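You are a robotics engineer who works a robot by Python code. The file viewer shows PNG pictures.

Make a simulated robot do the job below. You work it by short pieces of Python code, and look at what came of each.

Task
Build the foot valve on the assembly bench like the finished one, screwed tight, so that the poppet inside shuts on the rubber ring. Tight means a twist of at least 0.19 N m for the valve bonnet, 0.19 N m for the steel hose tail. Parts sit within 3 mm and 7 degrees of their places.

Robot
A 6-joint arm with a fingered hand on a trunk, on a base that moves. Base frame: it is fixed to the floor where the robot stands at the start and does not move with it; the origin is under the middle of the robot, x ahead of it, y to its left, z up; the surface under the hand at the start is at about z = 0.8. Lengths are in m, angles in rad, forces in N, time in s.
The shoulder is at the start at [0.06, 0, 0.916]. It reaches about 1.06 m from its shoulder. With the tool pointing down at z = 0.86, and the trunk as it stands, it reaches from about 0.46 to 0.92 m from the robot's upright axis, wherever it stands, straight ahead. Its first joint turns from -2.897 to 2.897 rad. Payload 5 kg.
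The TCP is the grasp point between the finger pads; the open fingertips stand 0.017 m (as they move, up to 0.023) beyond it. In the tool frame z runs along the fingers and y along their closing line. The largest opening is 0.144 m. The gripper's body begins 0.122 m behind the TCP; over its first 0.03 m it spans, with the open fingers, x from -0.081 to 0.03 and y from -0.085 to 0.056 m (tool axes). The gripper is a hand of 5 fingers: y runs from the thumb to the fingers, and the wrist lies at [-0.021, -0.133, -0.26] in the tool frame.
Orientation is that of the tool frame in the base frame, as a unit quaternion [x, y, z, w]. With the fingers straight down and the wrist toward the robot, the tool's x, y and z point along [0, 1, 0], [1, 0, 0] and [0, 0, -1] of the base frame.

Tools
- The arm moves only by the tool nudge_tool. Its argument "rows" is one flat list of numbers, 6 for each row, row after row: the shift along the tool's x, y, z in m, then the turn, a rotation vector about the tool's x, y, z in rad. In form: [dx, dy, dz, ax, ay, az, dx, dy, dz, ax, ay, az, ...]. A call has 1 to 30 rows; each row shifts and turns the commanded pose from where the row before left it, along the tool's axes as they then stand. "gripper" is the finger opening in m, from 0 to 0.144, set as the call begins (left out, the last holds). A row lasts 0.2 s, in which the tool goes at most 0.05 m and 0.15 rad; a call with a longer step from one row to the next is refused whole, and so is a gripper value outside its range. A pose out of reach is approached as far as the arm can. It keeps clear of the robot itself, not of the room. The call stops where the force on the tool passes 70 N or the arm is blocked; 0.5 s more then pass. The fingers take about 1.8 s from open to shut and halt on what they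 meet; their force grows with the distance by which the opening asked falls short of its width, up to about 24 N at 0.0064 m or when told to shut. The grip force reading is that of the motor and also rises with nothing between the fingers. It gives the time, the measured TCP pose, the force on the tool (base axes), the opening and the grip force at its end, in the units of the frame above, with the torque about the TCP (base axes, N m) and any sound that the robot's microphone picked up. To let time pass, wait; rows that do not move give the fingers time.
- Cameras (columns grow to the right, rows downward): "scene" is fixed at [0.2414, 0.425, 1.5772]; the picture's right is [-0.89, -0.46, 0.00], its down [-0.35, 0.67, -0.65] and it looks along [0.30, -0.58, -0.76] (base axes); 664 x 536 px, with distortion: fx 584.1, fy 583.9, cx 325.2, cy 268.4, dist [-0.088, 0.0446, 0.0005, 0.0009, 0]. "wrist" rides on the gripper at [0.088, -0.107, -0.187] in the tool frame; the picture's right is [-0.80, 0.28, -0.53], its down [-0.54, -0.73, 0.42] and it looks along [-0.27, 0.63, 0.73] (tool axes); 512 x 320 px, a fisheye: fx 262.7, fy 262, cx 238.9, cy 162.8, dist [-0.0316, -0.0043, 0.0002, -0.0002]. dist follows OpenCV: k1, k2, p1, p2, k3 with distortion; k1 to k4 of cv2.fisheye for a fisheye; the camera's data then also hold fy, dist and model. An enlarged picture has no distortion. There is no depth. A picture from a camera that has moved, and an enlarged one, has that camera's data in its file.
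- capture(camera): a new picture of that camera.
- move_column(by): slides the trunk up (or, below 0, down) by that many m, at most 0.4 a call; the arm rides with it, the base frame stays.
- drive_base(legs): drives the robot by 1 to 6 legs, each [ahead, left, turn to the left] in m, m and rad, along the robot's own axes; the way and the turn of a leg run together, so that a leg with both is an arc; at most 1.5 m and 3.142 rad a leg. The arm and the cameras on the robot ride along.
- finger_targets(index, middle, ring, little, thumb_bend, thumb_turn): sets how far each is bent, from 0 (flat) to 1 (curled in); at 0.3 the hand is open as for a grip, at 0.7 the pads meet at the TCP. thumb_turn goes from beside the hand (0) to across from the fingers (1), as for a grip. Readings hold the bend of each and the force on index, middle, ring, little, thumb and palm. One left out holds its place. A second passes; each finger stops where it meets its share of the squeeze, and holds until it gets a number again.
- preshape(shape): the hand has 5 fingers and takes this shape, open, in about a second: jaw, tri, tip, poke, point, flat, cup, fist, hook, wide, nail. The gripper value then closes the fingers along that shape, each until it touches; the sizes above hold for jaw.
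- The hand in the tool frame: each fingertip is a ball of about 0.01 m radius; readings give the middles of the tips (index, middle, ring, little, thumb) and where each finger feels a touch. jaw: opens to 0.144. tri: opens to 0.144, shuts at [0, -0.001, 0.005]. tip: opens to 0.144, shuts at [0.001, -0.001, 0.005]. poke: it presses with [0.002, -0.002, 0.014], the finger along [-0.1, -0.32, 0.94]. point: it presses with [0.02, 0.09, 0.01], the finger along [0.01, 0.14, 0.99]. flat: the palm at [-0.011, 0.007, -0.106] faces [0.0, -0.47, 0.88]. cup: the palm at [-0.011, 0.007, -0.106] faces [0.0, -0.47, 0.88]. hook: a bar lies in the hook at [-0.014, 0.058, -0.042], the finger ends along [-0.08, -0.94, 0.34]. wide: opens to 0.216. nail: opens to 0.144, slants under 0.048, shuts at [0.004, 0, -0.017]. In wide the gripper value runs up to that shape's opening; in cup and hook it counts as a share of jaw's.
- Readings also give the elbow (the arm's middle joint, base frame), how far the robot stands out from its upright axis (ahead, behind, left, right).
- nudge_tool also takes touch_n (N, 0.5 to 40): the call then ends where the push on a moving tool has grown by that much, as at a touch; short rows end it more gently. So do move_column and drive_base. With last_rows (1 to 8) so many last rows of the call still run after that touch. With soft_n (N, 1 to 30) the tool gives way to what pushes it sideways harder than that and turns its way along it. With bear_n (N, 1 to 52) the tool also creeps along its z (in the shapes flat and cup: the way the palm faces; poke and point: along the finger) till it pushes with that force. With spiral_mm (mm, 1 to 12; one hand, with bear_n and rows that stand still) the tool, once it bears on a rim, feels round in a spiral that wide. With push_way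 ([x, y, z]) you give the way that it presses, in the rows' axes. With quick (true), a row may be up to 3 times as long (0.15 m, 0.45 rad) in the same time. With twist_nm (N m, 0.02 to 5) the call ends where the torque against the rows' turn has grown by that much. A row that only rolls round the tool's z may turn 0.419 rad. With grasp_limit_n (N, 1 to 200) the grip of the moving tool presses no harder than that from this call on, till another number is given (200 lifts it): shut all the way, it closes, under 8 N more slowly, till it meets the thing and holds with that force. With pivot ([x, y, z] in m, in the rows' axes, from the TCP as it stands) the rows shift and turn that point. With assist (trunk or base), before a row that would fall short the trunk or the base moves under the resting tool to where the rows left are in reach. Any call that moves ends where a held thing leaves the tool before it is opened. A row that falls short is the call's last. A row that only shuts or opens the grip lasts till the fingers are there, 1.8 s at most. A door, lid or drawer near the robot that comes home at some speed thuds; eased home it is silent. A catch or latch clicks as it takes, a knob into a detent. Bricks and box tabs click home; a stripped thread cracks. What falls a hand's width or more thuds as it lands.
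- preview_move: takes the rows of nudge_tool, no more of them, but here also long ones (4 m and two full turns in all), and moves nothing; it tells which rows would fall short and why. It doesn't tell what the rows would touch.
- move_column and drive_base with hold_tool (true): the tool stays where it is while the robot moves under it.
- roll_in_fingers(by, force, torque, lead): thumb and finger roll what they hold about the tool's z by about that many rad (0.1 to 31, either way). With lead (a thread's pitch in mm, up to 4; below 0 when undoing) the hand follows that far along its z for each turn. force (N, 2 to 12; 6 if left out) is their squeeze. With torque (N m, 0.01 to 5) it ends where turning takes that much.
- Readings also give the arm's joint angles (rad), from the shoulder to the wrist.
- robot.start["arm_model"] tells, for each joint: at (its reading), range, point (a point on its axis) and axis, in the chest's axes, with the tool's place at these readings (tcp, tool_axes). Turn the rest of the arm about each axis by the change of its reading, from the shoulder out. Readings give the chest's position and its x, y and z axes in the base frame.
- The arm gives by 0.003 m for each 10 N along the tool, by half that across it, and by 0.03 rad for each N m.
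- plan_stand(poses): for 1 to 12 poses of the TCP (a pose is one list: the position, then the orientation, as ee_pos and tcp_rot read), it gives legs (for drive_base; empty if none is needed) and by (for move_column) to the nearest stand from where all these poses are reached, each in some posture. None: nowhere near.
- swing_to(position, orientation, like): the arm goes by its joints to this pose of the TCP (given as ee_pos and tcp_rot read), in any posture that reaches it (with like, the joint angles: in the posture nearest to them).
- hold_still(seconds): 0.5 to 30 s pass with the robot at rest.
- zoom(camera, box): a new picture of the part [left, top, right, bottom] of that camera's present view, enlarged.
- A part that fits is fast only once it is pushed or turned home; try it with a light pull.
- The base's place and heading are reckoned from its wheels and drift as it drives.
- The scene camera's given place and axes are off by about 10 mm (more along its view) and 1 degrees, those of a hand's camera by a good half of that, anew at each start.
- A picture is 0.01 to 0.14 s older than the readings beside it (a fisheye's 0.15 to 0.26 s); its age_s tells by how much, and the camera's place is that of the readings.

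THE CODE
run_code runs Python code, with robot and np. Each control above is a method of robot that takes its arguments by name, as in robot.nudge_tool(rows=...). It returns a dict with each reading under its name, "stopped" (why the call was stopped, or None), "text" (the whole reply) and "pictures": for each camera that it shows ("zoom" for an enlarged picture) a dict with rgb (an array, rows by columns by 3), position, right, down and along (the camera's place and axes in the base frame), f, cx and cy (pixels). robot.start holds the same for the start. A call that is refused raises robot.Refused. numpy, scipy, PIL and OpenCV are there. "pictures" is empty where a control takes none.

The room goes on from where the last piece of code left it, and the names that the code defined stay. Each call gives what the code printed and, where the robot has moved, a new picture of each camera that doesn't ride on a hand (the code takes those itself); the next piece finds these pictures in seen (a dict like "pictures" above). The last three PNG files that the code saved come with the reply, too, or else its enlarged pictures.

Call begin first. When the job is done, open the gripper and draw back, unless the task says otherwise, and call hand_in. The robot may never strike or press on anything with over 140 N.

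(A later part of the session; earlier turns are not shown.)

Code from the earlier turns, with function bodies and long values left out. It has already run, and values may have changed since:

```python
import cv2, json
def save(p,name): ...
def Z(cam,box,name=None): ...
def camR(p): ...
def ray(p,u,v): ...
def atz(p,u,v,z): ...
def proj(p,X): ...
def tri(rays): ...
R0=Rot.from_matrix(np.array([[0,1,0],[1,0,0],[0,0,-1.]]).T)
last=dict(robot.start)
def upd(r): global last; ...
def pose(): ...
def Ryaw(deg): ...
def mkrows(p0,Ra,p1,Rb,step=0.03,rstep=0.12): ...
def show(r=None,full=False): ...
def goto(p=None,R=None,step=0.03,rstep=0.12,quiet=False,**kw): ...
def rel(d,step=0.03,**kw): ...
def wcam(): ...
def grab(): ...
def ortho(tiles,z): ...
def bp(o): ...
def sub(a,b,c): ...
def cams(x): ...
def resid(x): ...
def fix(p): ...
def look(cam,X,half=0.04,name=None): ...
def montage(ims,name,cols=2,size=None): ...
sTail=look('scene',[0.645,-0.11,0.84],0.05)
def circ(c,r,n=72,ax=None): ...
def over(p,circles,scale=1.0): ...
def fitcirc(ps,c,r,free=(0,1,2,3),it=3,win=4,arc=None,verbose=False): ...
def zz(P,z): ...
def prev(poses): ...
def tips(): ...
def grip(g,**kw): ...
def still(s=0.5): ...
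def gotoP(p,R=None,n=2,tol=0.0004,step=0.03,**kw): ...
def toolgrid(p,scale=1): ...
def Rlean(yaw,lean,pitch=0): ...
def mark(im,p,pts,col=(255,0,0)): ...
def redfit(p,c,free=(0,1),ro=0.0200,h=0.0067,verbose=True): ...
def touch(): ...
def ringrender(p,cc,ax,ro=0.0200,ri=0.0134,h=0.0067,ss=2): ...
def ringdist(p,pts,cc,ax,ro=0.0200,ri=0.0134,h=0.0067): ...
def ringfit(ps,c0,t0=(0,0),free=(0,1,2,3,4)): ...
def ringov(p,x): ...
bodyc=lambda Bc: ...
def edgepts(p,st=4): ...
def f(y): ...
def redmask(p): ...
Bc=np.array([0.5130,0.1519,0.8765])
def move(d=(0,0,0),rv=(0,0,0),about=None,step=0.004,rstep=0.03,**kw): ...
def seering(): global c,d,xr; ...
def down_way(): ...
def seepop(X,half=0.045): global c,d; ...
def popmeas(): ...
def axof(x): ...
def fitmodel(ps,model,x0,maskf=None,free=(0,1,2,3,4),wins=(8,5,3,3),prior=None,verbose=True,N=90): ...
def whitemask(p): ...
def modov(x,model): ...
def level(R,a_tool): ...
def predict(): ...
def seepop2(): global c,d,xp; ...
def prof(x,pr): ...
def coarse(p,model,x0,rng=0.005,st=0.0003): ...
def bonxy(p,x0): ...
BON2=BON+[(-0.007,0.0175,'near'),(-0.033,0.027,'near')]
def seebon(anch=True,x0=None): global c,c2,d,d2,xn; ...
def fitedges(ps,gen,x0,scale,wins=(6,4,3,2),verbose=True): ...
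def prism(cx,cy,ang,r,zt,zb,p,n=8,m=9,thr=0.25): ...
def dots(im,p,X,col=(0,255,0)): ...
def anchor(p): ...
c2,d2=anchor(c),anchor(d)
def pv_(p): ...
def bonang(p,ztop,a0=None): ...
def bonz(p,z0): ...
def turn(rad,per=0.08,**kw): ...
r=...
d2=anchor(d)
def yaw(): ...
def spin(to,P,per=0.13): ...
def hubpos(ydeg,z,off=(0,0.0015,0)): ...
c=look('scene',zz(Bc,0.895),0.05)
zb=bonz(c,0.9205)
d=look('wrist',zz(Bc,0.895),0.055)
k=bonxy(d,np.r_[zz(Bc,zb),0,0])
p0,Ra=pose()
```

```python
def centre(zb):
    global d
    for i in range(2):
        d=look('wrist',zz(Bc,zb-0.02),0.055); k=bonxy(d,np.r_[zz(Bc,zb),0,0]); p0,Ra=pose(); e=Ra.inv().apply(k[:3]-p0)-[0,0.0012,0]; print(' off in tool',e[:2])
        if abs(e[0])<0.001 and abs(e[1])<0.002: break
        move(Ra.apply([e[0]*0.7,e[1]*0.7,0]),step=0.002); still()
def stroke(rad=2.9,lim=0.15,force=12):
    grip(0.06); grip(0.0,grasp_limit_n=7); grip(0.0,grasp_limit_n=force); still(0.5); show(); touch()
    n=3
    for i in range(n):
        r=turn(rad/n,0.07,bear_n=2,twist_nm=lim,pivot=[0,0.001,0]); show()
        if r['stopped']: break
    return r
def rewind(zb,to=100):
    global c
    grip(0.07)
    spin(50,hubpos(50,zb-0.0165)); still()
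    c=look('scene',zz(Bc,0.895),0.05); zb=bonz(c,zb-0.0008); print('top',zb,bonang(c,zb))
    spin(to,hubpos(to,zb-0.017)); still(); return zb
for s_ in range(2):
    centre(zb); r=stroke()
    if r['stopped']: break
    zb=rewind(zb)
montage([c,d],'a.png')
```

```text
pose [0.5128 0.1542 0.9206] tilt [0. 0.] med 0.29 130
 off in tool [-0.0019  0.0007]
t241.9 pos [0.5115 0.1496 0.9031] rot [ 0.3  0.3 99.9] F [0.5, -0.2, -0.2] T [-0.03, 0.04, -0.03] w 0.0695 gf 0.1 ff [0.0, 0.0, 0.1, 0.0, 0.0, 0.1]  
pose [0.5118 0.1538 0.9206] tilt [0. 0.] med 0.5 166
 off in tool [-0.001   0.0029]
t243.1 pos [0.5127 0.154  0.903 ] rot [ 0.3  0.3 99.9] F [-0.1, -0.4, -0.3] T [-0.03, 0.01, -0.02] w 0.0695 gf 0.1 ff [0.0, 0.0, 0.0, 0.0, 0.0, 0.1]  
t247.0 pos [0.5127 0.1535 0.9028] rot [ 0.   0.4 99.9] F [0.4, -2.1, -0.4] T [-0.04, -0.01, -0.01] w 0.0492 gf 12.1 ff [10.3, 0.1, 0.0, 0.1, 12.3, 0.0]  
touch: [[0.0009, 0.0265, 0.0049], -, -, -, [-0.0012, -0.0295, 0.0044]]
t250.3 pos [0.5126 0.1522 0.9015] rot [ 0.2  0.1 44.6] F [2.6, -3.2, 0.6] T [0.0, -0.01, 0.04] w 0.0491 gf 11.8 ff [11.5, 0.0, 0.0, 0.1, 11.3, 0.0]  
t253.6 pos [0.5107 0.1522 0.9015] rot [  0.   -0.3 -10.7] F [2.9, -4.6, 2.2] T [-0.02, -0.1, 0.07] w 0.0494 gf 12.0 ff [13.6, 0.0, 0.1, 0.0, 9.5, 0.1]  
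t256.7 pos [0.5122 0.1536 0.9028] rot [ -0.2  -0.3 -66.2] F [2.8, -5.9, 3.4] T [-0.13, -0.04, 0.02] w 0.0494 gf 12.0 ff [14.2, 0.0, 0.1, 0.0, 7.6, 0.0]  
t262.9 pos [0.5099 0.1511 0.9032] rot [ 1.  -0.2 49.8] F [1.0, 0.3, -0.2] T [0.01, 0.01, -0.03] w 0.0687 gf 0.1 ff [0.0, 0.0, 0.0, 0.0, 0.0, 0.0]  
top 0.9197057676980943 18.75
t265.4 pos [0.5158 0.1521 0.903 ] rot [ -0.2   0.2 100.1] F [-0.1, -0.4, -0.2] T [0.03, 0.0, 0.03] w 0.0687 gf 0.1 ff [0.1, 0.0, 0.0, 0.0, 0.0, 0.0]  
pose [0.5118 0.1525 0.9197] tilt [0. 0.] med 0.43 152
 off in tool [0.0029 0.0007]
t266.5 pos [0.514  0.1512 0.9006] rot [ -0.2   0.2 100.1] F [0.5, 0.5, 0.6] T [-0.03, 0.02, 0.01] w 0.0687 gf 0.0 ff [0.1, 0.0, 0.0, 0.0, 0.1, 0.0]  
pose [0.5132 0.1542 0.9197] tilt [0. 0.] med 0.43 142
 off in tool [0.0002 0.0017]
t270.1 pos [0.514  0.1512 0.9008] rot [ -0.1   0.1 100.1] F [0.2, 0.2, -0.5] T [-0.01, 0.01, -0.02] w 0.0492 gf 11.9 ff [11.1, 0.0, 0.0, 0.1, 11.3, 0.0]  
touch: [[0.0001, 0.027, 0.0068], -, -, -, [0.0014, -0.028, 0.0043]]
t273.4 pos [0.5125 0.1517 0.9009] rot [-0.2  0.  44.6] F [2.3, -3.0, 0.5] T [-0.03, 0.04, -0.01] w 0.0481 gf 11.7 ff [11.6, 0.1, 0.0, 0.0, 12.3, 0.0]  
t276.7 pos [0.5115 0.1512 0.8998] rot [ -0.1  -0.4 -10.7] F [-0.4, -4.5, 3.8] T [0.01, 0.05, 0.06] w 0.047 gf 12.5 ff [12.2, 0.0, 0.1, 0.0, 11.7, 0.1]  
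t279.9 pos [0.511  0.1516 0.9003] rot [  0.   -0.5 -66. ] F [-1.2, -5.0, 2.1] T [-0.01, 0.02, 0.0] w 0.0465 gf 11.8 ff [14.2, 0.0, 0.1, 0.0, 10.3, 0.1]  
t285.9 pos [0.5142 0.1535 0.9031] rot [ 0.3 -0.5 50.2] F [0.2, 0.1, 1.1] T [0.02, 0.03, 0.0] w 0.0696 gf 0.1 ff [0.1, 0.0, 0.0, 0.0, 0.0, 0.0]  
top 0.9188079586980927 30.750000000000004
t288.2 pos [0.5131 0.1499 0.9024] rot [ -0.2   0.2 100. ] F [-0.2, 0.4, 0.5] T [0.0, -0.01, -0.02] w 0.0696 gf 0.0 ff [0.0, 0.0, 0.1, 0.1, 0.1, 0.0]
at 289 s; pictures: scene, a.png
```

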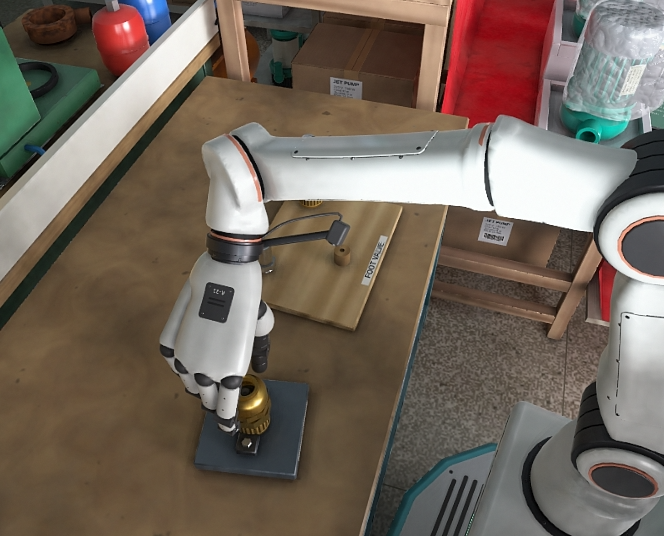

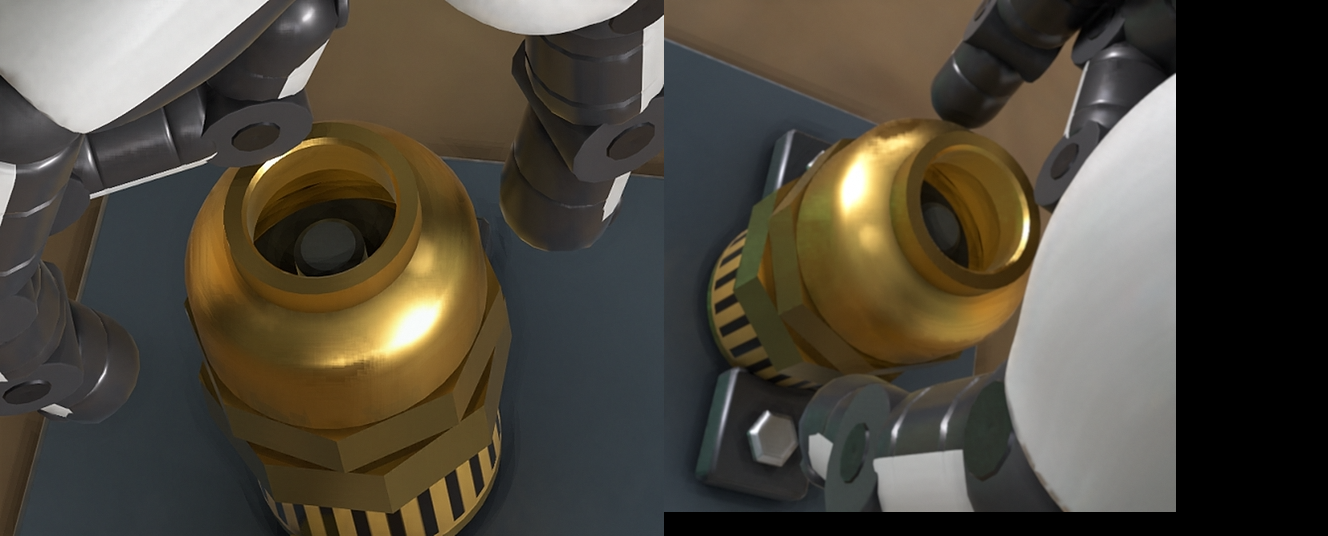

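```python
def centre(zb):
    global d
    d=look('wrist',zz(Bc,zb-0.02),0.055); k=bonxy(d,np.r_[zz(Bc,zb),0,0]); p0,Ra=pose(); e=Ra.inv().apply(k[:3]-p0)-[0,0.0025,0]; print(' off in tool',e[:2])
    if abs(e[0])>0.0012 or abs(e[1])>0.002: move(Ra.apply([e[0]*0.6,e[1]*0.6,0]),step=0.002); still()
for s_ in range(3):
    centre(zb); r=stroke()
    if r['stopped']: print(r['text']); break
    zb=rewind(zb)
montage([c,d],'a.png')
```

```text
pose [0.5128 0.1547 0.9188] tilt [0. 0.] med 0.4 122
 off in tool [-0.0006  0.0023]
t289.2 pos [0.5128 0.1521 0.9031] rot [ 0.1  0.5 99.6] F [0.5, 0.3, 0.0] T [-0.03, 0.01, 0.0] w 0.0696 gf 0.1 ff [0.0, 0.0, 0.0, 0.0, 0.0, 0.1]  
t293.1 pos [0.5129 0.1518 0.903 ] rot [ 0.1  0.5 99.6] F [1.0, -0.8, 0.5] T [0.03, -0.01, -0.01] w 0.0495 gf 12.6 ff [11.4, 0.0, 0.1, 0.0, 12.8, 0.0]  
touch: [[0.0014, 0.0277, 0.0064], -, -, -, [-0.0006, -0.0271, 0.0041]]
t296.3 pos [0.5125 0.1508 0.9021] rot [ 0.   0.5 44.4] F [2.1, -2.4, 0.8] T [0.03, -0.01, 0.01] w 0.0503 gf 12.6 ff [11.7, 0.0, 0.0, 0.1, 12.0, 0.1]  
t299.5 pos [0.5129 0.1516 0.9014] rot [  0.2  -0.2 -11.2] F [-0.2, -5.9, 3.1] T [-0.02, 0.03, 0.04] w 0.0503 gf 12.3 ff [12.5, 0.0, 0.1, 0.0, 11.5, 0.1]  
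t302.7 pos [0.5113 0.1527 0.9021] rot [ -0.3   0.1 -66.3] F [-1.3, -3.2, 2.3] T [0.01, 0.04, 0.06] w 0.0494 gf 11.6 ff [12.8, 0.0, 0.0, 0.0, 10.1, 0.0]  
t308.0 pos [0.5134 0.1513 0.9029] rot [ 0.1 -0.3 50. ] F [-0.2, 0.0, 0.9] T [0.0, 0.01, -0.01] w 0.0698 gf 0.1 ff [0.0, 0.1, 0.1, 0.0, 0.1, 0.0]  
top 0.9179366879765223 44.25
t310.2 pos [0.5121 0.1499 0.9   ] rot [-0.1  0.1 99.9] F [-0.4, -0.7, -0.2] T [-0.02, -0.02, 0.02] w 0.0698 gf 0.1 ff [0.0, 0.0, 0.1, 0.1, 0.0, 0.0]  
pose [0.5122 0.1554 0.9179] tilt [0. 0.] med 0.36 126
 off in tool [-0.001   0.0028]
t311.2 pos [0.5128 0.1514 0.9   ] rot [-0.1  0.3 99.6] F [0.9, 0.8, -1.3] T [0.0, 0.03, 0.01] w 0.0698 gf 0.2 ff [0.0, 0.0, 0.0, 0.1, 0.0, 0.1]  
t314.9 pos [0.5127 0.1512 0.8997] rot [ 0.   0.2 99.6] F [0.1, -0.8, -1.1] T [0.01, 0.01, 0.0] w 0.05 gf 11.6 ff [11.1, 0.1, 0.0, 0.0, 11.4, 0.0]  
touch: [[0.0014, 0.0283, 0.0062], -, -, -, [0.0001, -0.0282, 0.0035]]
t318.2 pos [0.5121 0.1503 0.8987] rot [-0.1  0.1 44.4] F [1.0, -0.9, 1.0] T [-0.01, 0.02, 0.01] w 0.05 gf 12.0 ff [11.9, 0.0, 0.0, 0.0, 11.2, 0.0]  
t321.4 pos [0.5103 0.1509 0.8987] rot [  0.1  -0.1 -10.9] F [1.4, -2.0, 2.0] T [-0.01, -0.07, 0.01] w 0.0497 gf 12.0 ff [12.7, 0.0, 0.0, 0.0, 10.1, 0.0]  
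t324.5 pos [0.5119 0.1528 0.8974] rot [  0.   -0.3 -66.2] F [-0.8, -3.1, 1.9] T [-0.05, -0.06, 0.01] w 0.0499 gf 12.2 ff [13.0, 0.0, 0.0, 0.0, 10.2, 0.2]  
t329.8 pos [0.5125 0.1489 0.8989] rot [ 0.  -0.2 49.6] F [-0.2, -0.6, -0.9] T [0.0, -0.03, 0.02] w 0.0701 gf 0.1 ff [0.0, 0.0, 0.0, 0.0, 0.0, 0.1]  
top 0.917055716554209 16.5
t332.2 pos [0.5128 0.152  0.9041] rot [ -0.1   0.1 100.2] F [0.8, 0.4, -0.3] T [-0.02, -0.03, -0.01] w 0.0701 gf 0.0 ff [0.1, 0.1, 0.0, 0.0, 0.0, 0.0]  
pose [0.5134 0.1525 0.9171] tilt [0. 0.] med 0.43 162
 off in tool [-0.001  -0.0022]
t333.2 pos [0.514  0.1518 0.9033] rot [  0.1   0.3 100.1] F [-0.1, -0.3, 0.5] T [0.02, 0.02, 0.02] w 0.0701 gf 0.0 ff [0.0, 0.0, 0.0, 0.0, 0.0, 0.0]  
t337.3 pos [0.5139 0.1519 0.9033] rot [  0.1   0.3 100.1] F [-0.7, -0.2, 0.5] T [0.0, -0.02, 0.04] w 0.0482 gf 12.4 ff [11.8, 0.0, 0.0, 0.0, 11.2, 0.1]  
touch: [[-0.0004, 0.0283, 0.0053], -, -, -, [0.0006, -0.026, 0.0032]]
t340.5 pos [0.5124 0.1501 0.9015] rot [ 0.3  0.2 44.6] F [1.3, -3.0, 0.1] T [-0.03, 0.01, 0.03] w 0.0489 gf 12.6 ff [11.4, 0.0, 0.1, 0.1, 12.5, 0.0]  
t343.7 pos [0.5127 0.1506 0.9029] rot [  0.    0.2 -11. ] F [-2.1, -6.2, 2.6] T [-0.04, -0.06, 0.06] w 0.049 gf 12.1 ff [11.3, 0.0, 0.0, 0.1, 13.0, 0.1]  
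t346.8 pos [0.5122 0.1512 0.9006] rot [ -0.2  -0.2 -66.2] F [-5.1, -4.6, 2.5] T [-0.02, 0.02, 0.0] w 0.0486 gf 11.9 ff [12.5, 0.0, 0.0, 0.1, 11.4, 0.1]  
t353.1 pos [0.5142 0.153  0.9007] rot [ 0.3 -0.3 50. ] F [0.5, 0.1, -0.7] T [0.0, 0.03, -0.02] w 0.0707 gf 0.1 ff [0.0, 0.0, 0.0, 0.0, 0.1, 0.0]  
top 0.9161762710225367 29.25
t355.5 pos [0.5137 0.1514 0.9006] rot [  0.1   0.3 100.1] F [0.5, -0.9, -0.2] T [-0.01, -0.02, -0.03] w 0.0707 gf 0.2 ff [0.1, 0.1, 0.0, 0.1, 0.0, 0.0]
at 356 s; pictures: scene, a.png
```

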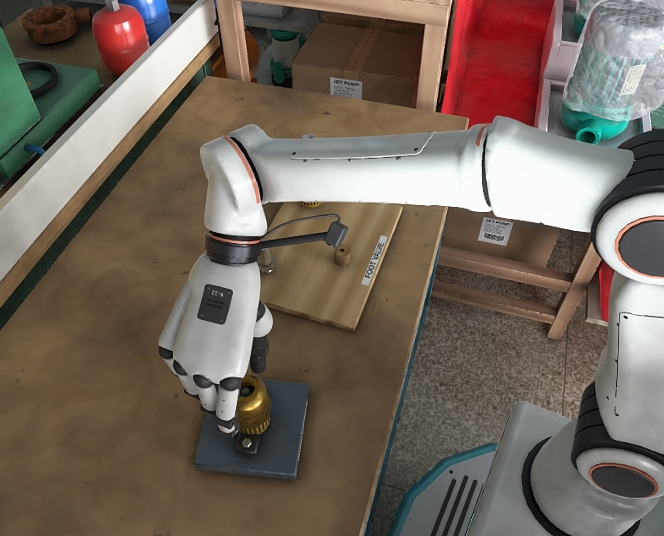

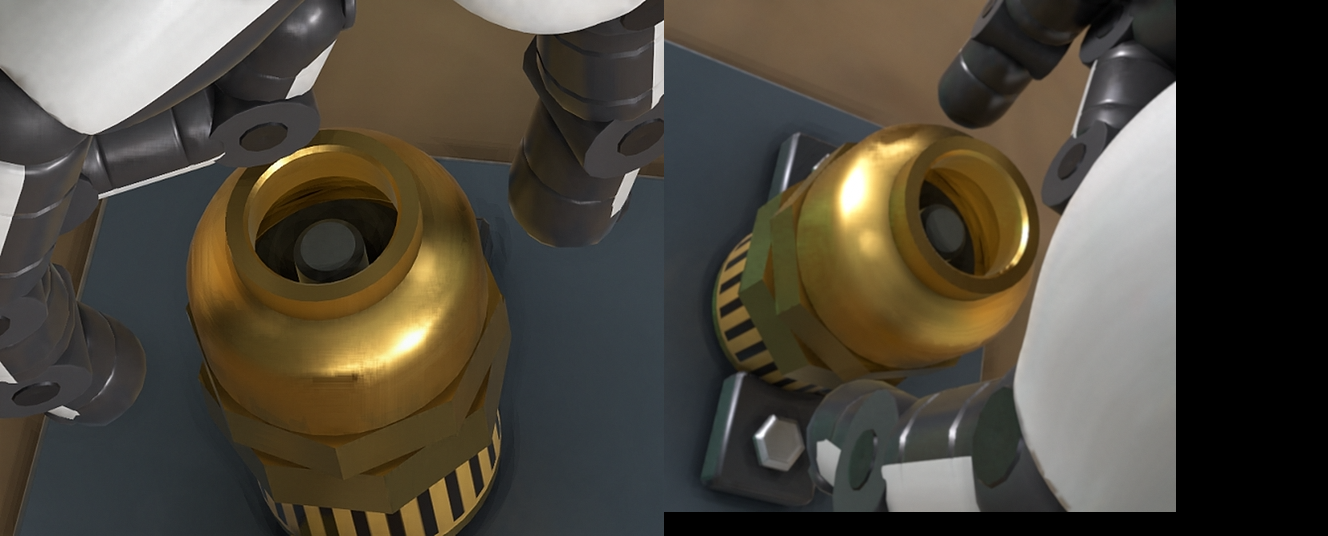

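```python
centre(zb)
grip(0.06); grip(0.0,grasp_limit_n=7); grip(0.0,grasp_limit_n=14); still(0.5); show(); touch()
for i in range(4):
    r=turn(0.72,0.035,bear_n=2,twist_nm=0.15,pivot=[0,0.001,0]); show()
    if r['stopped']: break
print(r['text'])
def tq(n=6):
    T=[];F=[]
    for i in range(n): r=still(0.5); T.append(r['wrist_torque']); F.append(r['mean force'])
    T=np.mean(T,0);F=np.mean(F,0); p0,Ra=pose(); Tax=T+np.cross(p0-zz(Bc,p0[2]),F)
    print('yaw %.1f'%yaw(),'torque about axis %.3f'%Tax[2],'F',F.round(1),'ff',last['finger forces']); return Tax[2]
tq()
```

```text
pose [0.5137 0.154  0.9162] tilt [0. 0.] med 0.38 132
 off in tool [-0.0006  0.    ]
t359.8 pos [0.5135 0.1513 0.9002] rot [  0.1   0.3 100. ] F [-0.7, 0.6, -0.2] T [0.05, 0.02, -0.05] w 0.049 gf 13.7 ff [13.2, 0.1, 0.0, 0.1, 13.5, 0.0]  
touch: [[-0.0007, 0.0274, 0.0053], -, -, -, [0.0005, -0.0271, 0.0036]]
t364.4 pos [0.5137 0.1513 0.8983] rot [-0.2  0.5 58.9] F [3.4, -3.6, 2.0] T [0.03, -0.08, 0.02] w 0.0477 gf 14.0 ff [12.8, 0.0, 0.1, 0.0, 14.1, 0.0]  
t369.0 pos [0.5132 0.1513 0.8981] rot [-0.1 -0.1 18. ] F [0.6, -6.6, 1.8] T [0.01, -0.01, 0.05] w 0.0469 gf 13.6 ff [13.1, 0.0, 0.1, 0.1, 14.0, 0.1]  
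t373.6 pos [0.513  0.1517 0.8988] rot [ -0.2  -0.1 -23.1] F [-1.7, -5.4, 2.2] T [-0.04, -0.04, 0.16] w 0.0468 gf 13.9 ff [14.0, 0.0, 0.0, 0.1, 13.1, 0.0]  
t376.4 pos [0.5124 0.1526 0.8997] rot [ -0.3  -0.2 -36.5] F [1.4, -2.5, -0.2] T [-0.02, -0.04, 0.26] w 0.048 gf 13.9 ff [15.3, 0.0, 0.1, 0.0, 12.7, 0.1] STOP stopped in row 8: the torque grew by the amount asked; the commanded pose is now the measured one
clock: 376.4
ee_pos: [0.5124, 0.1526, 0.8997]
tcp_rot: [0.893, 0.45, -0.001, 0.003]
contact_force: [1.4, -2.5, -0.2]
wrist_torque: [-0.02, -0.04, 0.26]
grip_width: 0.048
gripper_force: 13.9
shape: tip
bend: [0.55, 1.0, 1.0, 1.0, 0.57, 1.0]
finger forces: [15.3, 0.0, 0.1, 0.0, 12.7, 0.1]
fingertips: [[-0.0013, 0.0349, 0.0051], [-0.012, -0.0035, -0.0832], [-0.0357, -0.0056, -0.0922], [-0.0523, -0.0086, -0.0996], [0.0001, -0.0351, 0.0038]]
touch: [[-0.0009, 0.0279, 0.0063], -, -, -, [0.0005, -0.0263, 0.0038]]
joint angles: [-0.576, -0.113, 0.0, 2.056, -1.054, 1.255, 1.176]
elbow: [0.0601, -0.0011, 1.2745]
joints allow a turn about the tool's z of: [2.967, -0.873]
trunk travel left (down, up): [-0.325, 0.265]
robot x, y, heading: [-0.0003, -0.001, 0.0]
stands out: [0.576, 0.319, 0.319, 0.319]
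chest position: [-0.0004, 0.0014, 0.9167]
chest axes: [[1.0, 0.0, -0.0005], [0.0, 1.0, -0.0006], [0.0005, 0.0006, 1.0]]
stopped in row 8: the torque grew by the amount asked; the commanded pose is now the measured one
yaw -36.8 torque about axis 0.202 F [ 0.6 -3.   1.4] ff [14.4, 0.0, 0.0, 0.0, 12.4, 0.0]
at 379 s; pictures: scene, 558_zoom.png
```

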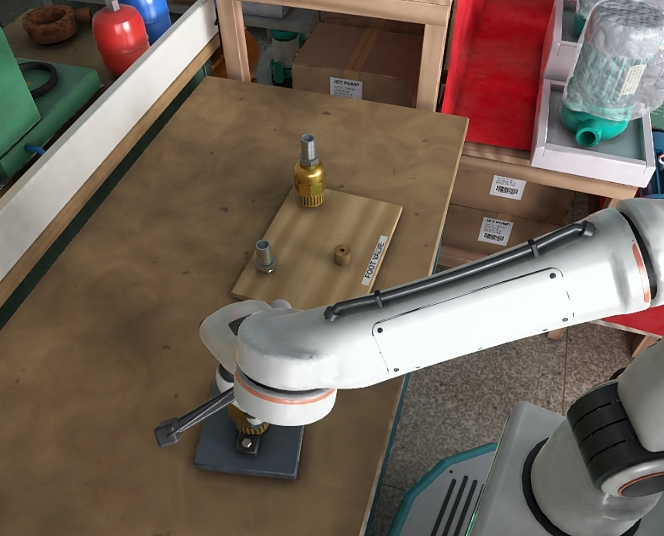

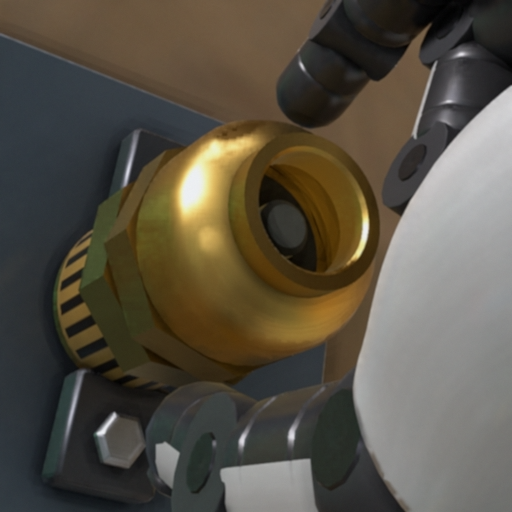

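```python
for i in range(6):
    r=turn(0.05,0.025,pivot=[0,0.001,0],twist_nm=0.25); show(); touch()
    t_=tq(3)
    if t_>0.33 or r['stopped']: break
d=look('wrist',zz(Bc,0.89),0.05); d2=anchor(d); z_=bonz(d2,0.9155); print(z_,bonang(d2,z_)); save(d,'a.png')
```

```text
t380.1 pos [0.5126 0.1518 0.8998] rot [ -0.3  -0.2 -39.4] F [2.0, -1.1, -0.2] T [0.04, -0.04, 0.31] w 0.0473 gf 13.8 ff [14.5, 0.2, 0.1, 0.0, 12.9, 0.1]  
touch: [[-0.0014, 0.0276, 0.0054], -, -, -, [-0.0017, -0.0271, 0.0038]]
yaw -39.3 torque about axis 0.290 F [ 1.8 -0.4  0. ] ff [14.2, 0.1, 0.0, 0.0, 12.8, 0.1]
t382.9 pos [0.513  0.1516 0.8994] rot [ -0.2  -0.1 -42.1] F [0.5, 0.3, 4.1] T [0.06, 0.05, 0.33] w 0.0474 gf 14.2 ff [14.0, 0.2, 0.1, 0.0, 14.5, 0.0]  
touch: [[-0.001, 0.0268, 0.007], -, -, -, [-0.0005, -0.0277, 0.0047]]
yaw -42.1 torque about axis 0.373 F [-0.2  0.4  3. ] ff [13.8, 0.0, 0.0, 0.0, 14.4, 0.0]
anchor [-0.0003  0.0015]
0.9163208503465127 29.999999999999996
at 384 s; pictures: scene, a.png
```

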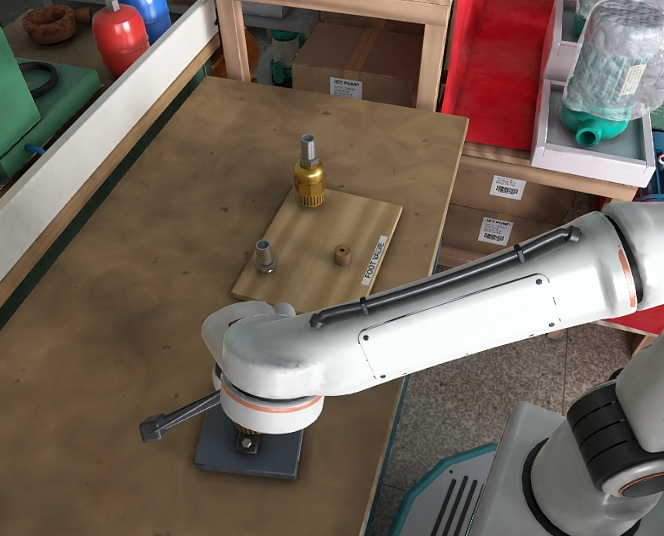

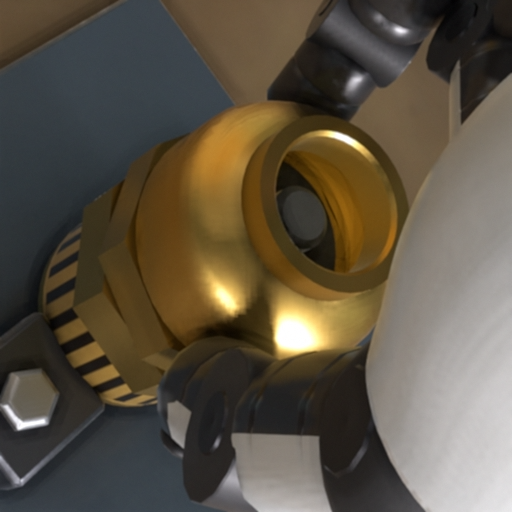

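```python
grip(0.072); show(); touch()
move([0,0,0.06],step=0.01)
goto([0.58,0.0,1.0],Ryaw(20))
c=look('scene',zz(Bc,0.89),0.05); zb=bonz(c,0.9155); print('top',zb,bonang(c,zb)); ZB=zb
grip(0.042); print(last['grip_width'],last['fingertips'])
TL=np.array([0.6490,-0.1087,0.8681])
TAIL=[(0,0.012,'all'),(0,0.0092,'all')]
xt=fitmodel([sTail],TAIL[:1],np.r_[TL,0,0],free=(0,1),wins=(5,3,2)); print(fitcirc([sTail],xt[:3],0.0092,free=(3,),win=3))
P_=atz(sTail,297,921-536,0.831)-xt[:3]; a0=np.arctan2(P_[1],P_[0])
HX=fitedges([sTail],lambda y,p:prism(xt[0],xt[1],*y,p,n=6),[a0,0.018,0.831,0.821],[1e-2,1e-4,1e-4,1e-4],wins=(8,5,3,2))
X,T,V=prism(*xt[:2],*HX,sTail,n=6)
sp=dict(sTail); sp['rgb']=dots(sTail['rgb'],sTail,X[V])
montage([c,over(sp,prof(xt,[(0,0.012),(0,0.0092),(-0.057,0.0128),(-0.0085,0.0135),(-0.034,0.013)]))],'a.png')
for y_ in (60,45,20): print(y_,prev([(zz(TL,0.98),Ryaw(y_)),(zz(TL,0.855),Ryaw(y_))]))
```

```text
t386.1 pos [0.5129 0.151  0.8969] rot [ -0.3   0.  -42.7] F [1.1, 0.5, 0.7] T [0.03, -0.02, 0.02] w 0.0712 gf 0.1 ff [0.0, 0.0, 0.1, 0.1, 0.0, 0.2]  
t387.9 pos [0.5124 0.1521 0.9573] rot [ -0.3   0.  -42.7] F [0.0, 0.2, 0.9] T [0.01, 0.02, 0.0] w 0.0713 gf 0.1 ff [0.1, 0.1, 0.0, 0.0, 0.0, 0.0]  
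t391.0 pos [ 0.5797 -0.0014  1.0004] rot [ 0.   0.2 19.6] F [1.0, 0.2, -0.2] T [0.0, 0.03, -0.03] w 0.0713 gf 0.0 ff [0.0, 0.1, 0.0, 0.1, 0.1, 0.0]  
top 0.9152540724877404 29.25
0.0432 [[0.0019, 0.03, 0.005], [-0.0121, -0.0062, -0.0672], [-0.0345, -0.0095, -0.0794], [-0.0514, -0.0121, -0.0881], [-0.0002, -0.0323, 0.0039]]
pose [ 0.6494 -0.1087  0.8681] tilt [0. 0.] med 0.24 90
[ 0.6494 -0.1087  0.8681  0.0095]
fit [1.8733 0.0185 0.8289 0.8178] med 0.22 67
60 every row is in reach
fingertips at the last pose, as now bent (base frame): [[0.664, -0.081, 0.851], [0.657, -0.119, 0.922], [0.675, -0.134, 0.935], [0.688, -0.143, 0.944], [0.634, -0.135, 0.851]]
45 every row is in reach
fingertips at the last pose, as now bent (base frame): [[0.67, -0.085, 0.85], [0.654, -0.12, 0.922], [0.667, -0.139, 0.934], [0.677, -0.152, 0.943], [0.627, -0.13, 0.851]]
20 every row is in reach
fingertips at the last pose, as now bent (base frame): [[0.678, -0.096, 0.85], [0.648, -0.121, 0.922], [0.652, -0.144, 0.934], [0.656, -0.159, 0.943], [0.62, -0.118, 0.851]]
at 392 s; pictures: scene, a.png
```

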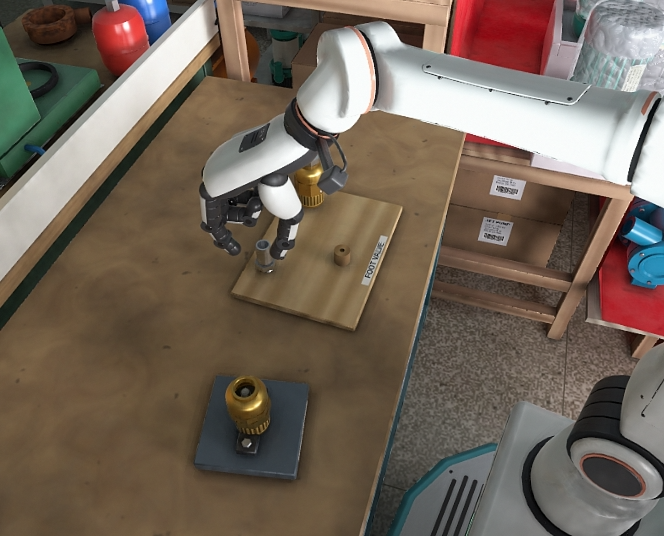

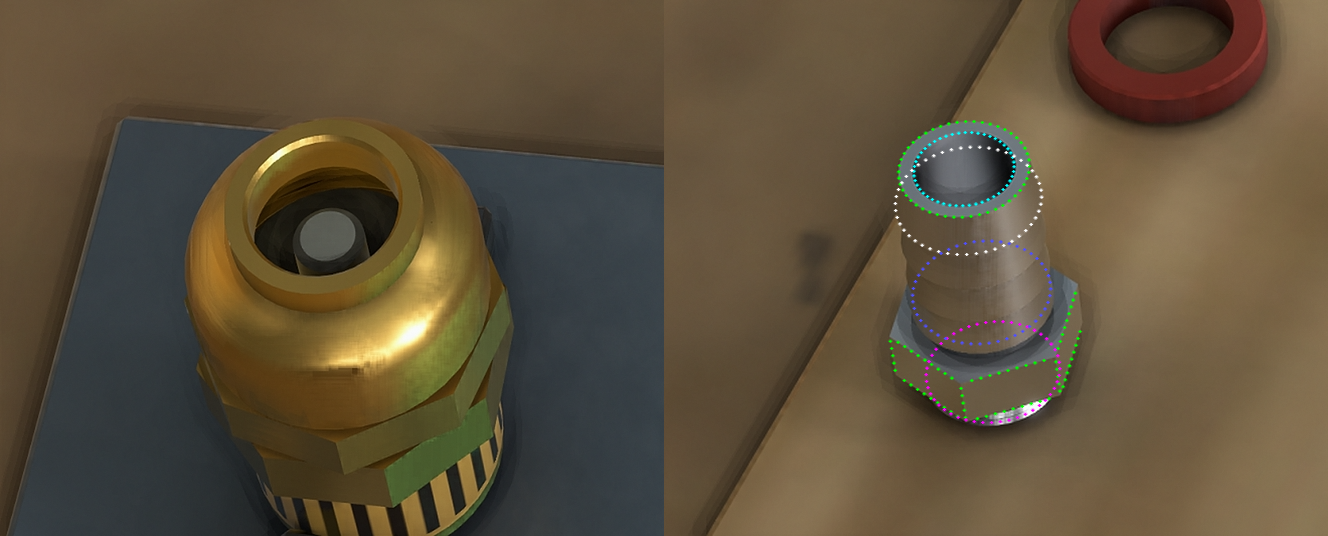

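```python
TAIL=[(0,0.012,'all'),(0,0.0095,'all')]
def tailxy(p,x0):
    x=coarse(p,TAIL,x0); return fitmodel([p],TAIL,x,free=(0,1),wins=(3,2))
RT=Ryaw(42)
goto(zz(TL,0.96)-RT.apply([0,0.001,0]),RT); goto(zz(TL,0.895)-RT.apply([0,0.001,0]),RT,step=0.01); still()
def tmeas():
    global c,d
    c=look('scene',zz(TL,0.855),0.055); d=look('wrist',zz(TL,0.855),0.055); p0,Ra=pose()
    k=tailxy(d,np.r_[TL,0,0]); e=Ra.inv().apply(k[:3]-p0); print('in tool',e)
    montage([mark(c['rgb'],c,tips()),mark(over(d,modov(k,TAIL)),d,tips())],'a.png'); return e
e=tmeas(); p0,Ra=pose()
move(Ra.apply([e[0]-0.0007,e[1]-0.0015,0])*0.7+[0,0,0.858-p0[2]],step=0.004,touch_n=3); still()
e=tmeas()
```

```text
t393.7 pos [ 0.6507 -0.1079  0.9598] rot [ 0.3  0.  42.2] F [0.0, -0.1, 0.6] T [0.05, 0.01, 0.0] w 0.0438 gf 0.0 ff [0.0, 0.0, 0.0, 0.0, 0.0, 0.0]  
t396.1 pos [ 0.6459 -0.1108  0.8954] rot [-0.1  0.1 42.1] F [0.3, -0.4, 0.2] T [0.0, 0.0, -0.01] w 0.0438 gf 0.1 ff [0.0, 0.1, 0.1, 0.0, 0.0, 0.1]  
pose [ 0.6492 -0.1089  0.8681] tilt [0. 0.] med 0.24 174
in tool [-0.0008  0.0038  0.0273]
t399.1 pos [ 0.649  -0.1105  0.8581] rot [-0.1  0.1 42.1] F [-0.4, 0.3, 0.6] T [0.03, -0.03, 0.0] w 0.0438 gf 0.0 ff [0.1, 0.1, 0.0, 0.1, 0.0, 0.0]  
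pose [ 0.6495 -0.1077  0.8681] tilt [0. 0.] med 0.26 175
in tool [ 0.0016  0.0023 -0.0097]
at 400 s; pictures: scene, a.png
```

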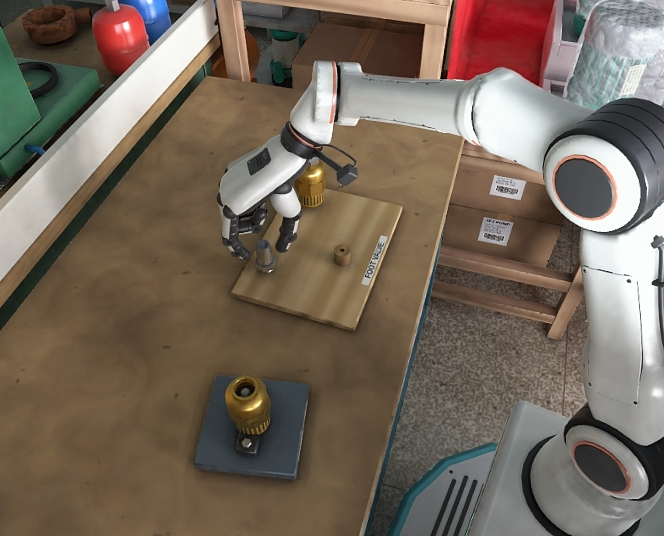

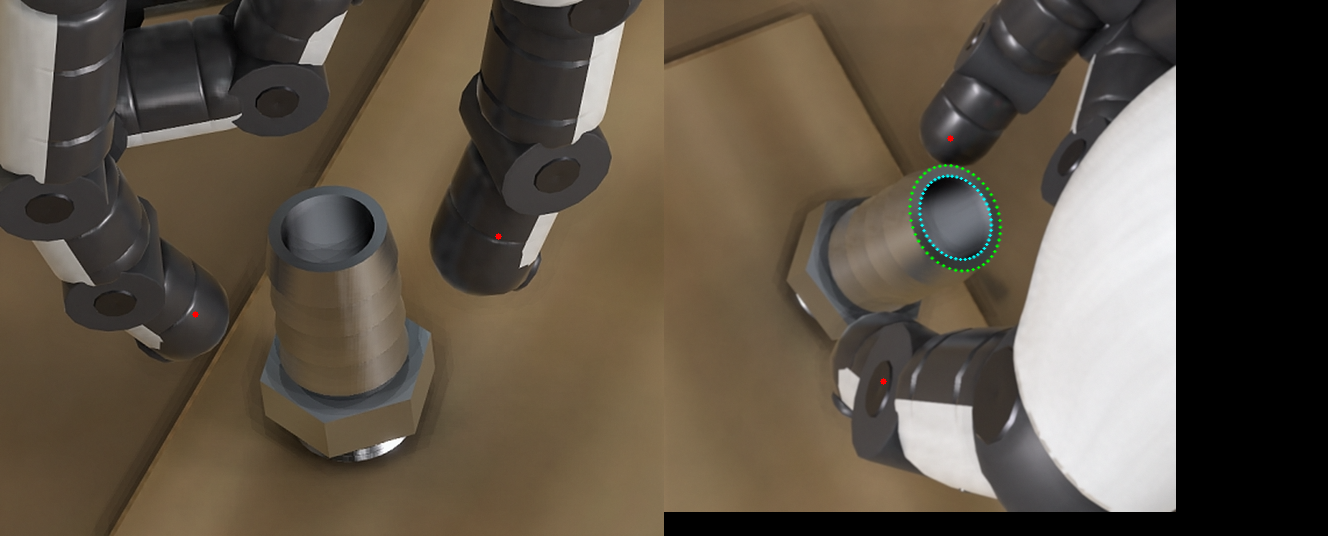

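```python
grip(0.033); 
grip(0.0,grasp_limit_n=4); still(0.5); show(); touch()
grip(0.0,grasp_limit_n=10); still(0.5); show(); touch(); print(last['fingertips'])
move([0,0,0.03],step=0.005); still(1); touch(); print(last['mean force'])
p0,Ra=pose()
c=look('scene',p0+[0,0,-0.015],0.05); d=look('wrist',p0+[0,0,-0.015],0.05); montage([c,d],'a.png')
```

```text
t402.7 pos [ 0.6488 -0.1105  0.8583] rot [ 0.   0.2 42.1] F [0.5, -0.4, 0.6] T [-0.03, -0.02, 0.01] w 0.0199 gf 4.3 ff [4.2, 0.1, 0.0, 0.0, 4.5, 0.1]  
touch: [[0.0004, 0.0114, 0.0055], -, -, -, [-0.0002, -0.0146, 0.0051]]
t403.9 pos [ 0.6489 -0.1104  0.8582] rot [ 0.   0.2 42.1] F [0.1, 0.2, -0.7] T [-0.01, -0.01, 0.04] w 0.0201 gf 10.2 ff [10.2, 0.1, 0.0, 0.1, 10.1, 0.1]  
touch: [[0.0008, 0.0109, 0.0059], -, -, -, [-0.0004, -0.0139, 0.0047]]
[[0.0014, 0.0194, 0.006], [-0.0118, -0.0037, -0.0819], [-0.0353, -0.0057, -0.0916], [-0.0527, -0.0084, -0.0998], [0.0003, -0.0227, 0.0038]]
t405.7 pos [ 0.6477 -0.1084  0.8882] rot [ 0.   0.2 42.1] F [-0.9, -0.3, -1.9] T [-0.02, 0.01, 0.01] w 0.0201 gf 9.8 ff [10.0, 0.0, 0.0, 0.1, 10.0, 0.0]  
touch: [[0.0006, 0.0118, 0.006], -, -, -, [0.0004, -0.0142, 0.0039]]
[0.19, 0.26, -1.26]
at 407 s; pictures: scene, a.png
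```

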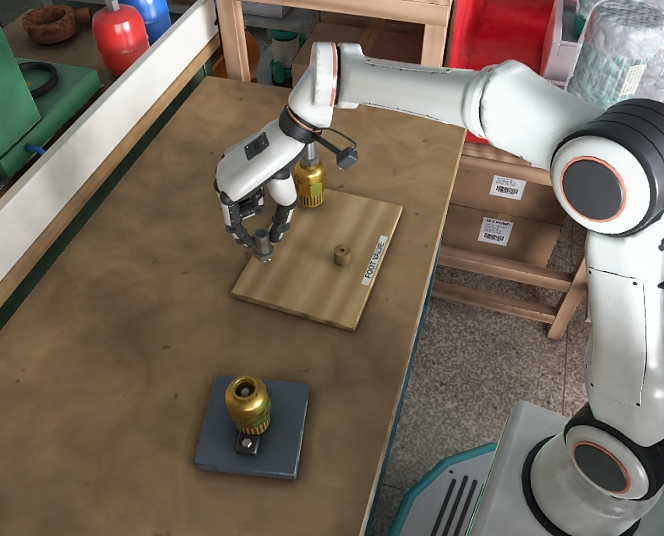

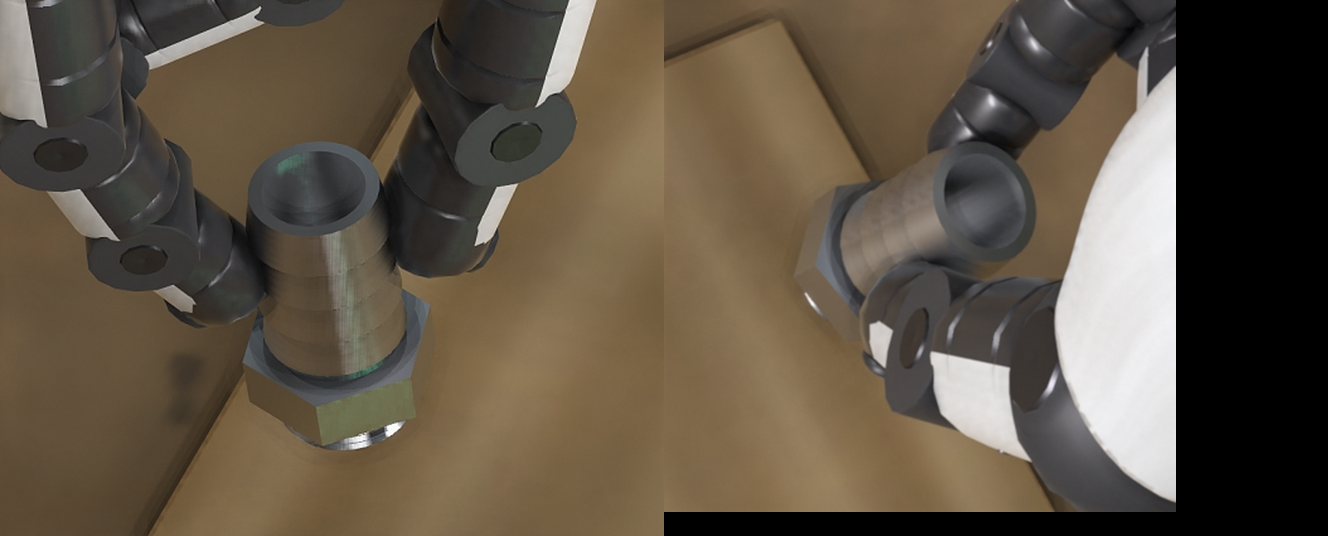

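```python
def tailgen(x,p):
    ax=axof(x); pl=dict(position=ax.inv().apply(p['position']-x[:3]))
    X,T,V=prism(0,0,x[5],0.0185,-0.0392,-0.0503,pl,n=6)
    Xs=[X];Ts=[T];Vs=[V]
    a=np.linspace(0,2*np.pi,48,endpoint=False)
    for r_ in (0.012,0.0095):
        Xs.append(np.c_[r_*np.cos(a),r_*np.sin(a),0*a]);Ts.append(np.c_[-np.sin(a),np.cos(a),0*a]);Vs.append(np.ones(48,bool))
    return x[:3]+ax.apply(np.vstack(Xs)),ax.apply(np.vstack(Ts)),np.concatenate(Vs)
def tailfit(ps,x0):
    ks=[tailxy(p,x0[:5]) for p in ps]
    K,e=tri([ray(p,*proj(p,k[:3])[0]) for p,k in zip(ps,ks)])
    x=fitedges(ps,tailgen,np.r_[K,x0[3:]],[1e-4]*3+[3e-3]*3,wins=(10,7,5,3,2),verbose=False)
    bot=x[:3]+axof(x).apply([0,0,-0.0575]); print('top',x[:3],'tilt',np.degrees(x[3:5]).round(1),'hex',np.degrees(x[5]).round(1),'bottom',bot,'off',((bot-Bc)[:2]*1000).round(1))
    ims=[]
    for p in ps: X,T,V=tailgen(x,p); ims.append(dots(p['rgb'],p,X[V]))
    montage(ps+ims,'a.png'); return x
xt=tailfit([c,d],np.r_[p0+[0,0,0.01],0,0,HX[0]])
hold_p=Ra.inv().apply(xt[:3]-p0); hold_a=Ra.inv().apply(axof(xt).apply([0,0,1.])); hexoff=xt[5]-np.radians(yaw()); print(hold_p,hold_a)
```

```text
pose [ 0.6484 -0.1062  0.8985] tilt [0. 0.] med 0.25 177
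pose [ 0.6468 -0.1074  0.8985] tilt [0. 0.] med 0.23 171
top [ 0.6494 -0.1076  0.8968] tilt [-0.3  0.6] hex 109.1 bottom [ 0.6488 -0.1078  0.8393] off [ 135.8 -259.7]
[-0.0006  0.0019 -0.0083] [-0.0024  0.008  -1.    ]
at 407 s; pictures: a.png
```

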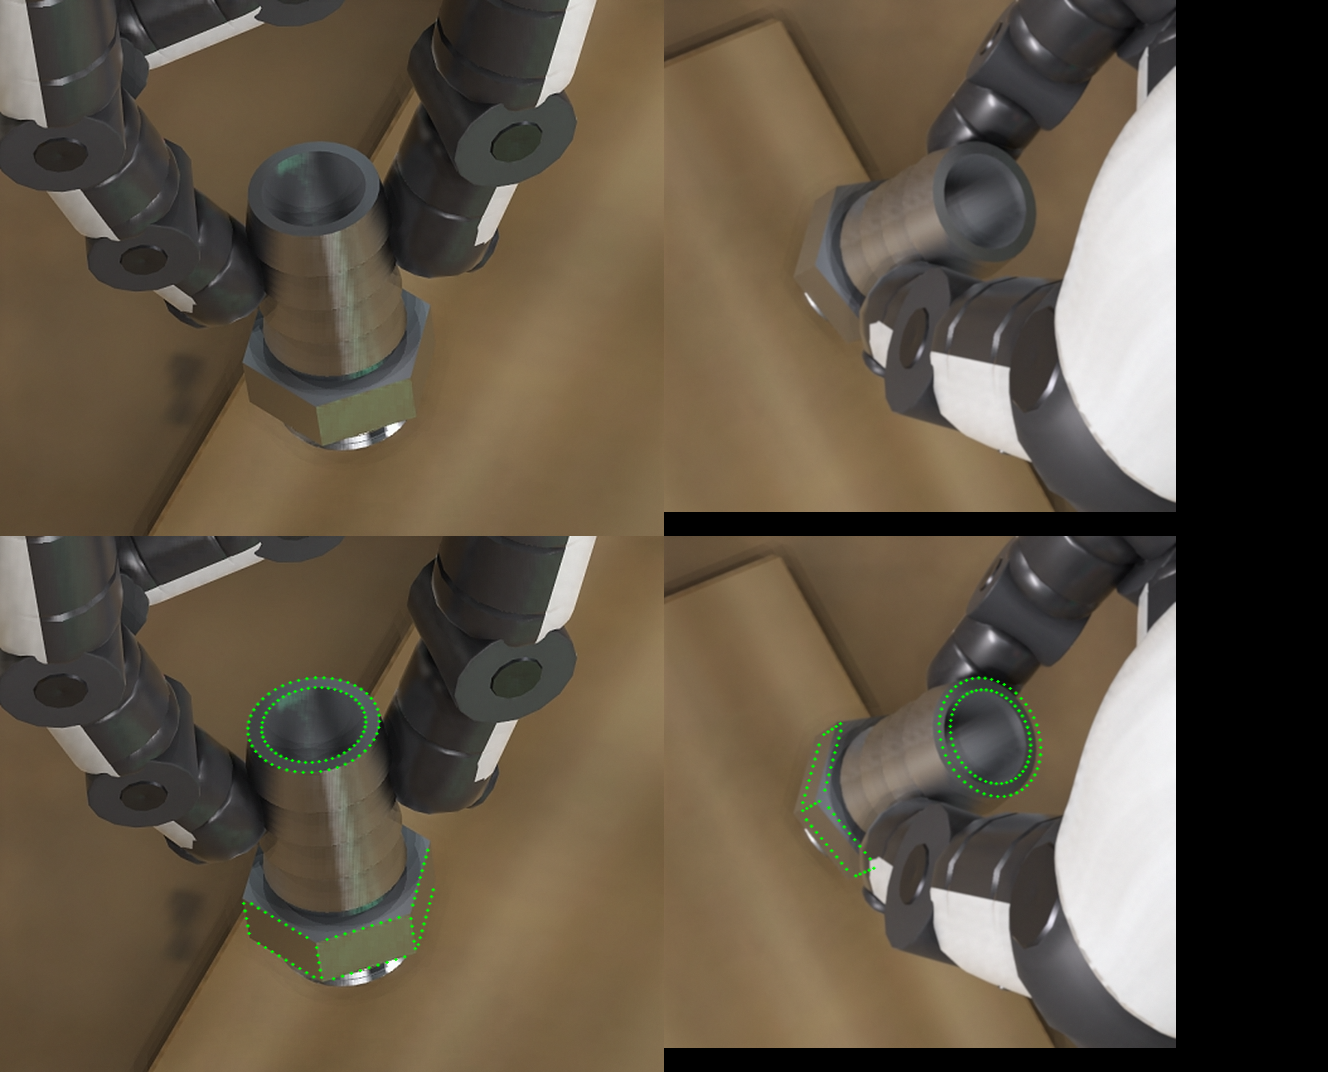

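```python
hold_p=np.array([0.0004,0.0,-0.0098]); hold_a=np.array([-0.002,0.005,-1.]); hold_a/=np.linalg.norm(hold_a)
p0,Ra=pose(); goto(zz(p0,1.0),Ra,step=0.015)
goto(zz(Bc,0.995)-Ryaw(48).apply([0.0004,0,0]),Ryaw(48),step=0.02); touch()
move([0,0,0.974-pose()[0][2]],step=0.004,touch_n=3); still()
def seetail():
    global c,d,xt,c2,d2
    x0=np.r_[predict(),hexoff+np.radians(yaw())]; X=zz(Bc,0.925)
    c=look('scene',X,0.06); d=look('wrist',X,0.07)
    c2,d2=c,anchor(d); print('pred',x0[:3])
    xt=tailfit([c2,d2],x0)
seetail()
```

```text
t408.7 pos [ 0.6475 -0.111   0.9996] rot [-0.2  0.  42.1] F [0.0, 0.6, -2.1] T [0.06, 0.02, 0.02] w 0.0201 gf 9.9 ff [10.0, 0.0, 0.0, 0.0, 10.1, 0.1]  
t412.6 pos [0.5159 0.1552 0.9942] rot [-0.2  0.  47.8] F [-0.3, -0.2, -1.7] T [-0.01, 0.04, 0.0] w 0.0201 gf 9.8 ff [9.8, 0.1, 0.0, 0.0, 9.7, 0.1]  
touch: [[0.0006, 0.0115, 0.0052], -, -, -, [0.0007, -0.0141, 0.0041]]
t414.3 pos [0.5167 0.1554 0.973 ] rot [-0.2  0.  47.8] F [0.0, 0.2, -2.0] T [0.02, -0.02, -0.04] w 0.0201 gf 10.3 ff [9.8, 0.1, 0.1, 0.1, 9.8, 0.0]  
anchor [-0.0003  0.0002]
pred [0.5161 0.1559 0.9829]
pose [0.5135 0.1575 0.9829] tilt [-0.3  0.2] med 0.21 177
pose [0.5135 0.1567 0.9829] tilt [-0.3  0.2] med 0.25 177
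top [0.5142 0.1569 0.9816] tilt [-0.7  0.7] hex 113.9 bottom [0.5135 0.1562 0.9241] off [0.5 4.3]
at 415 s; pictures: scene, a.png
```

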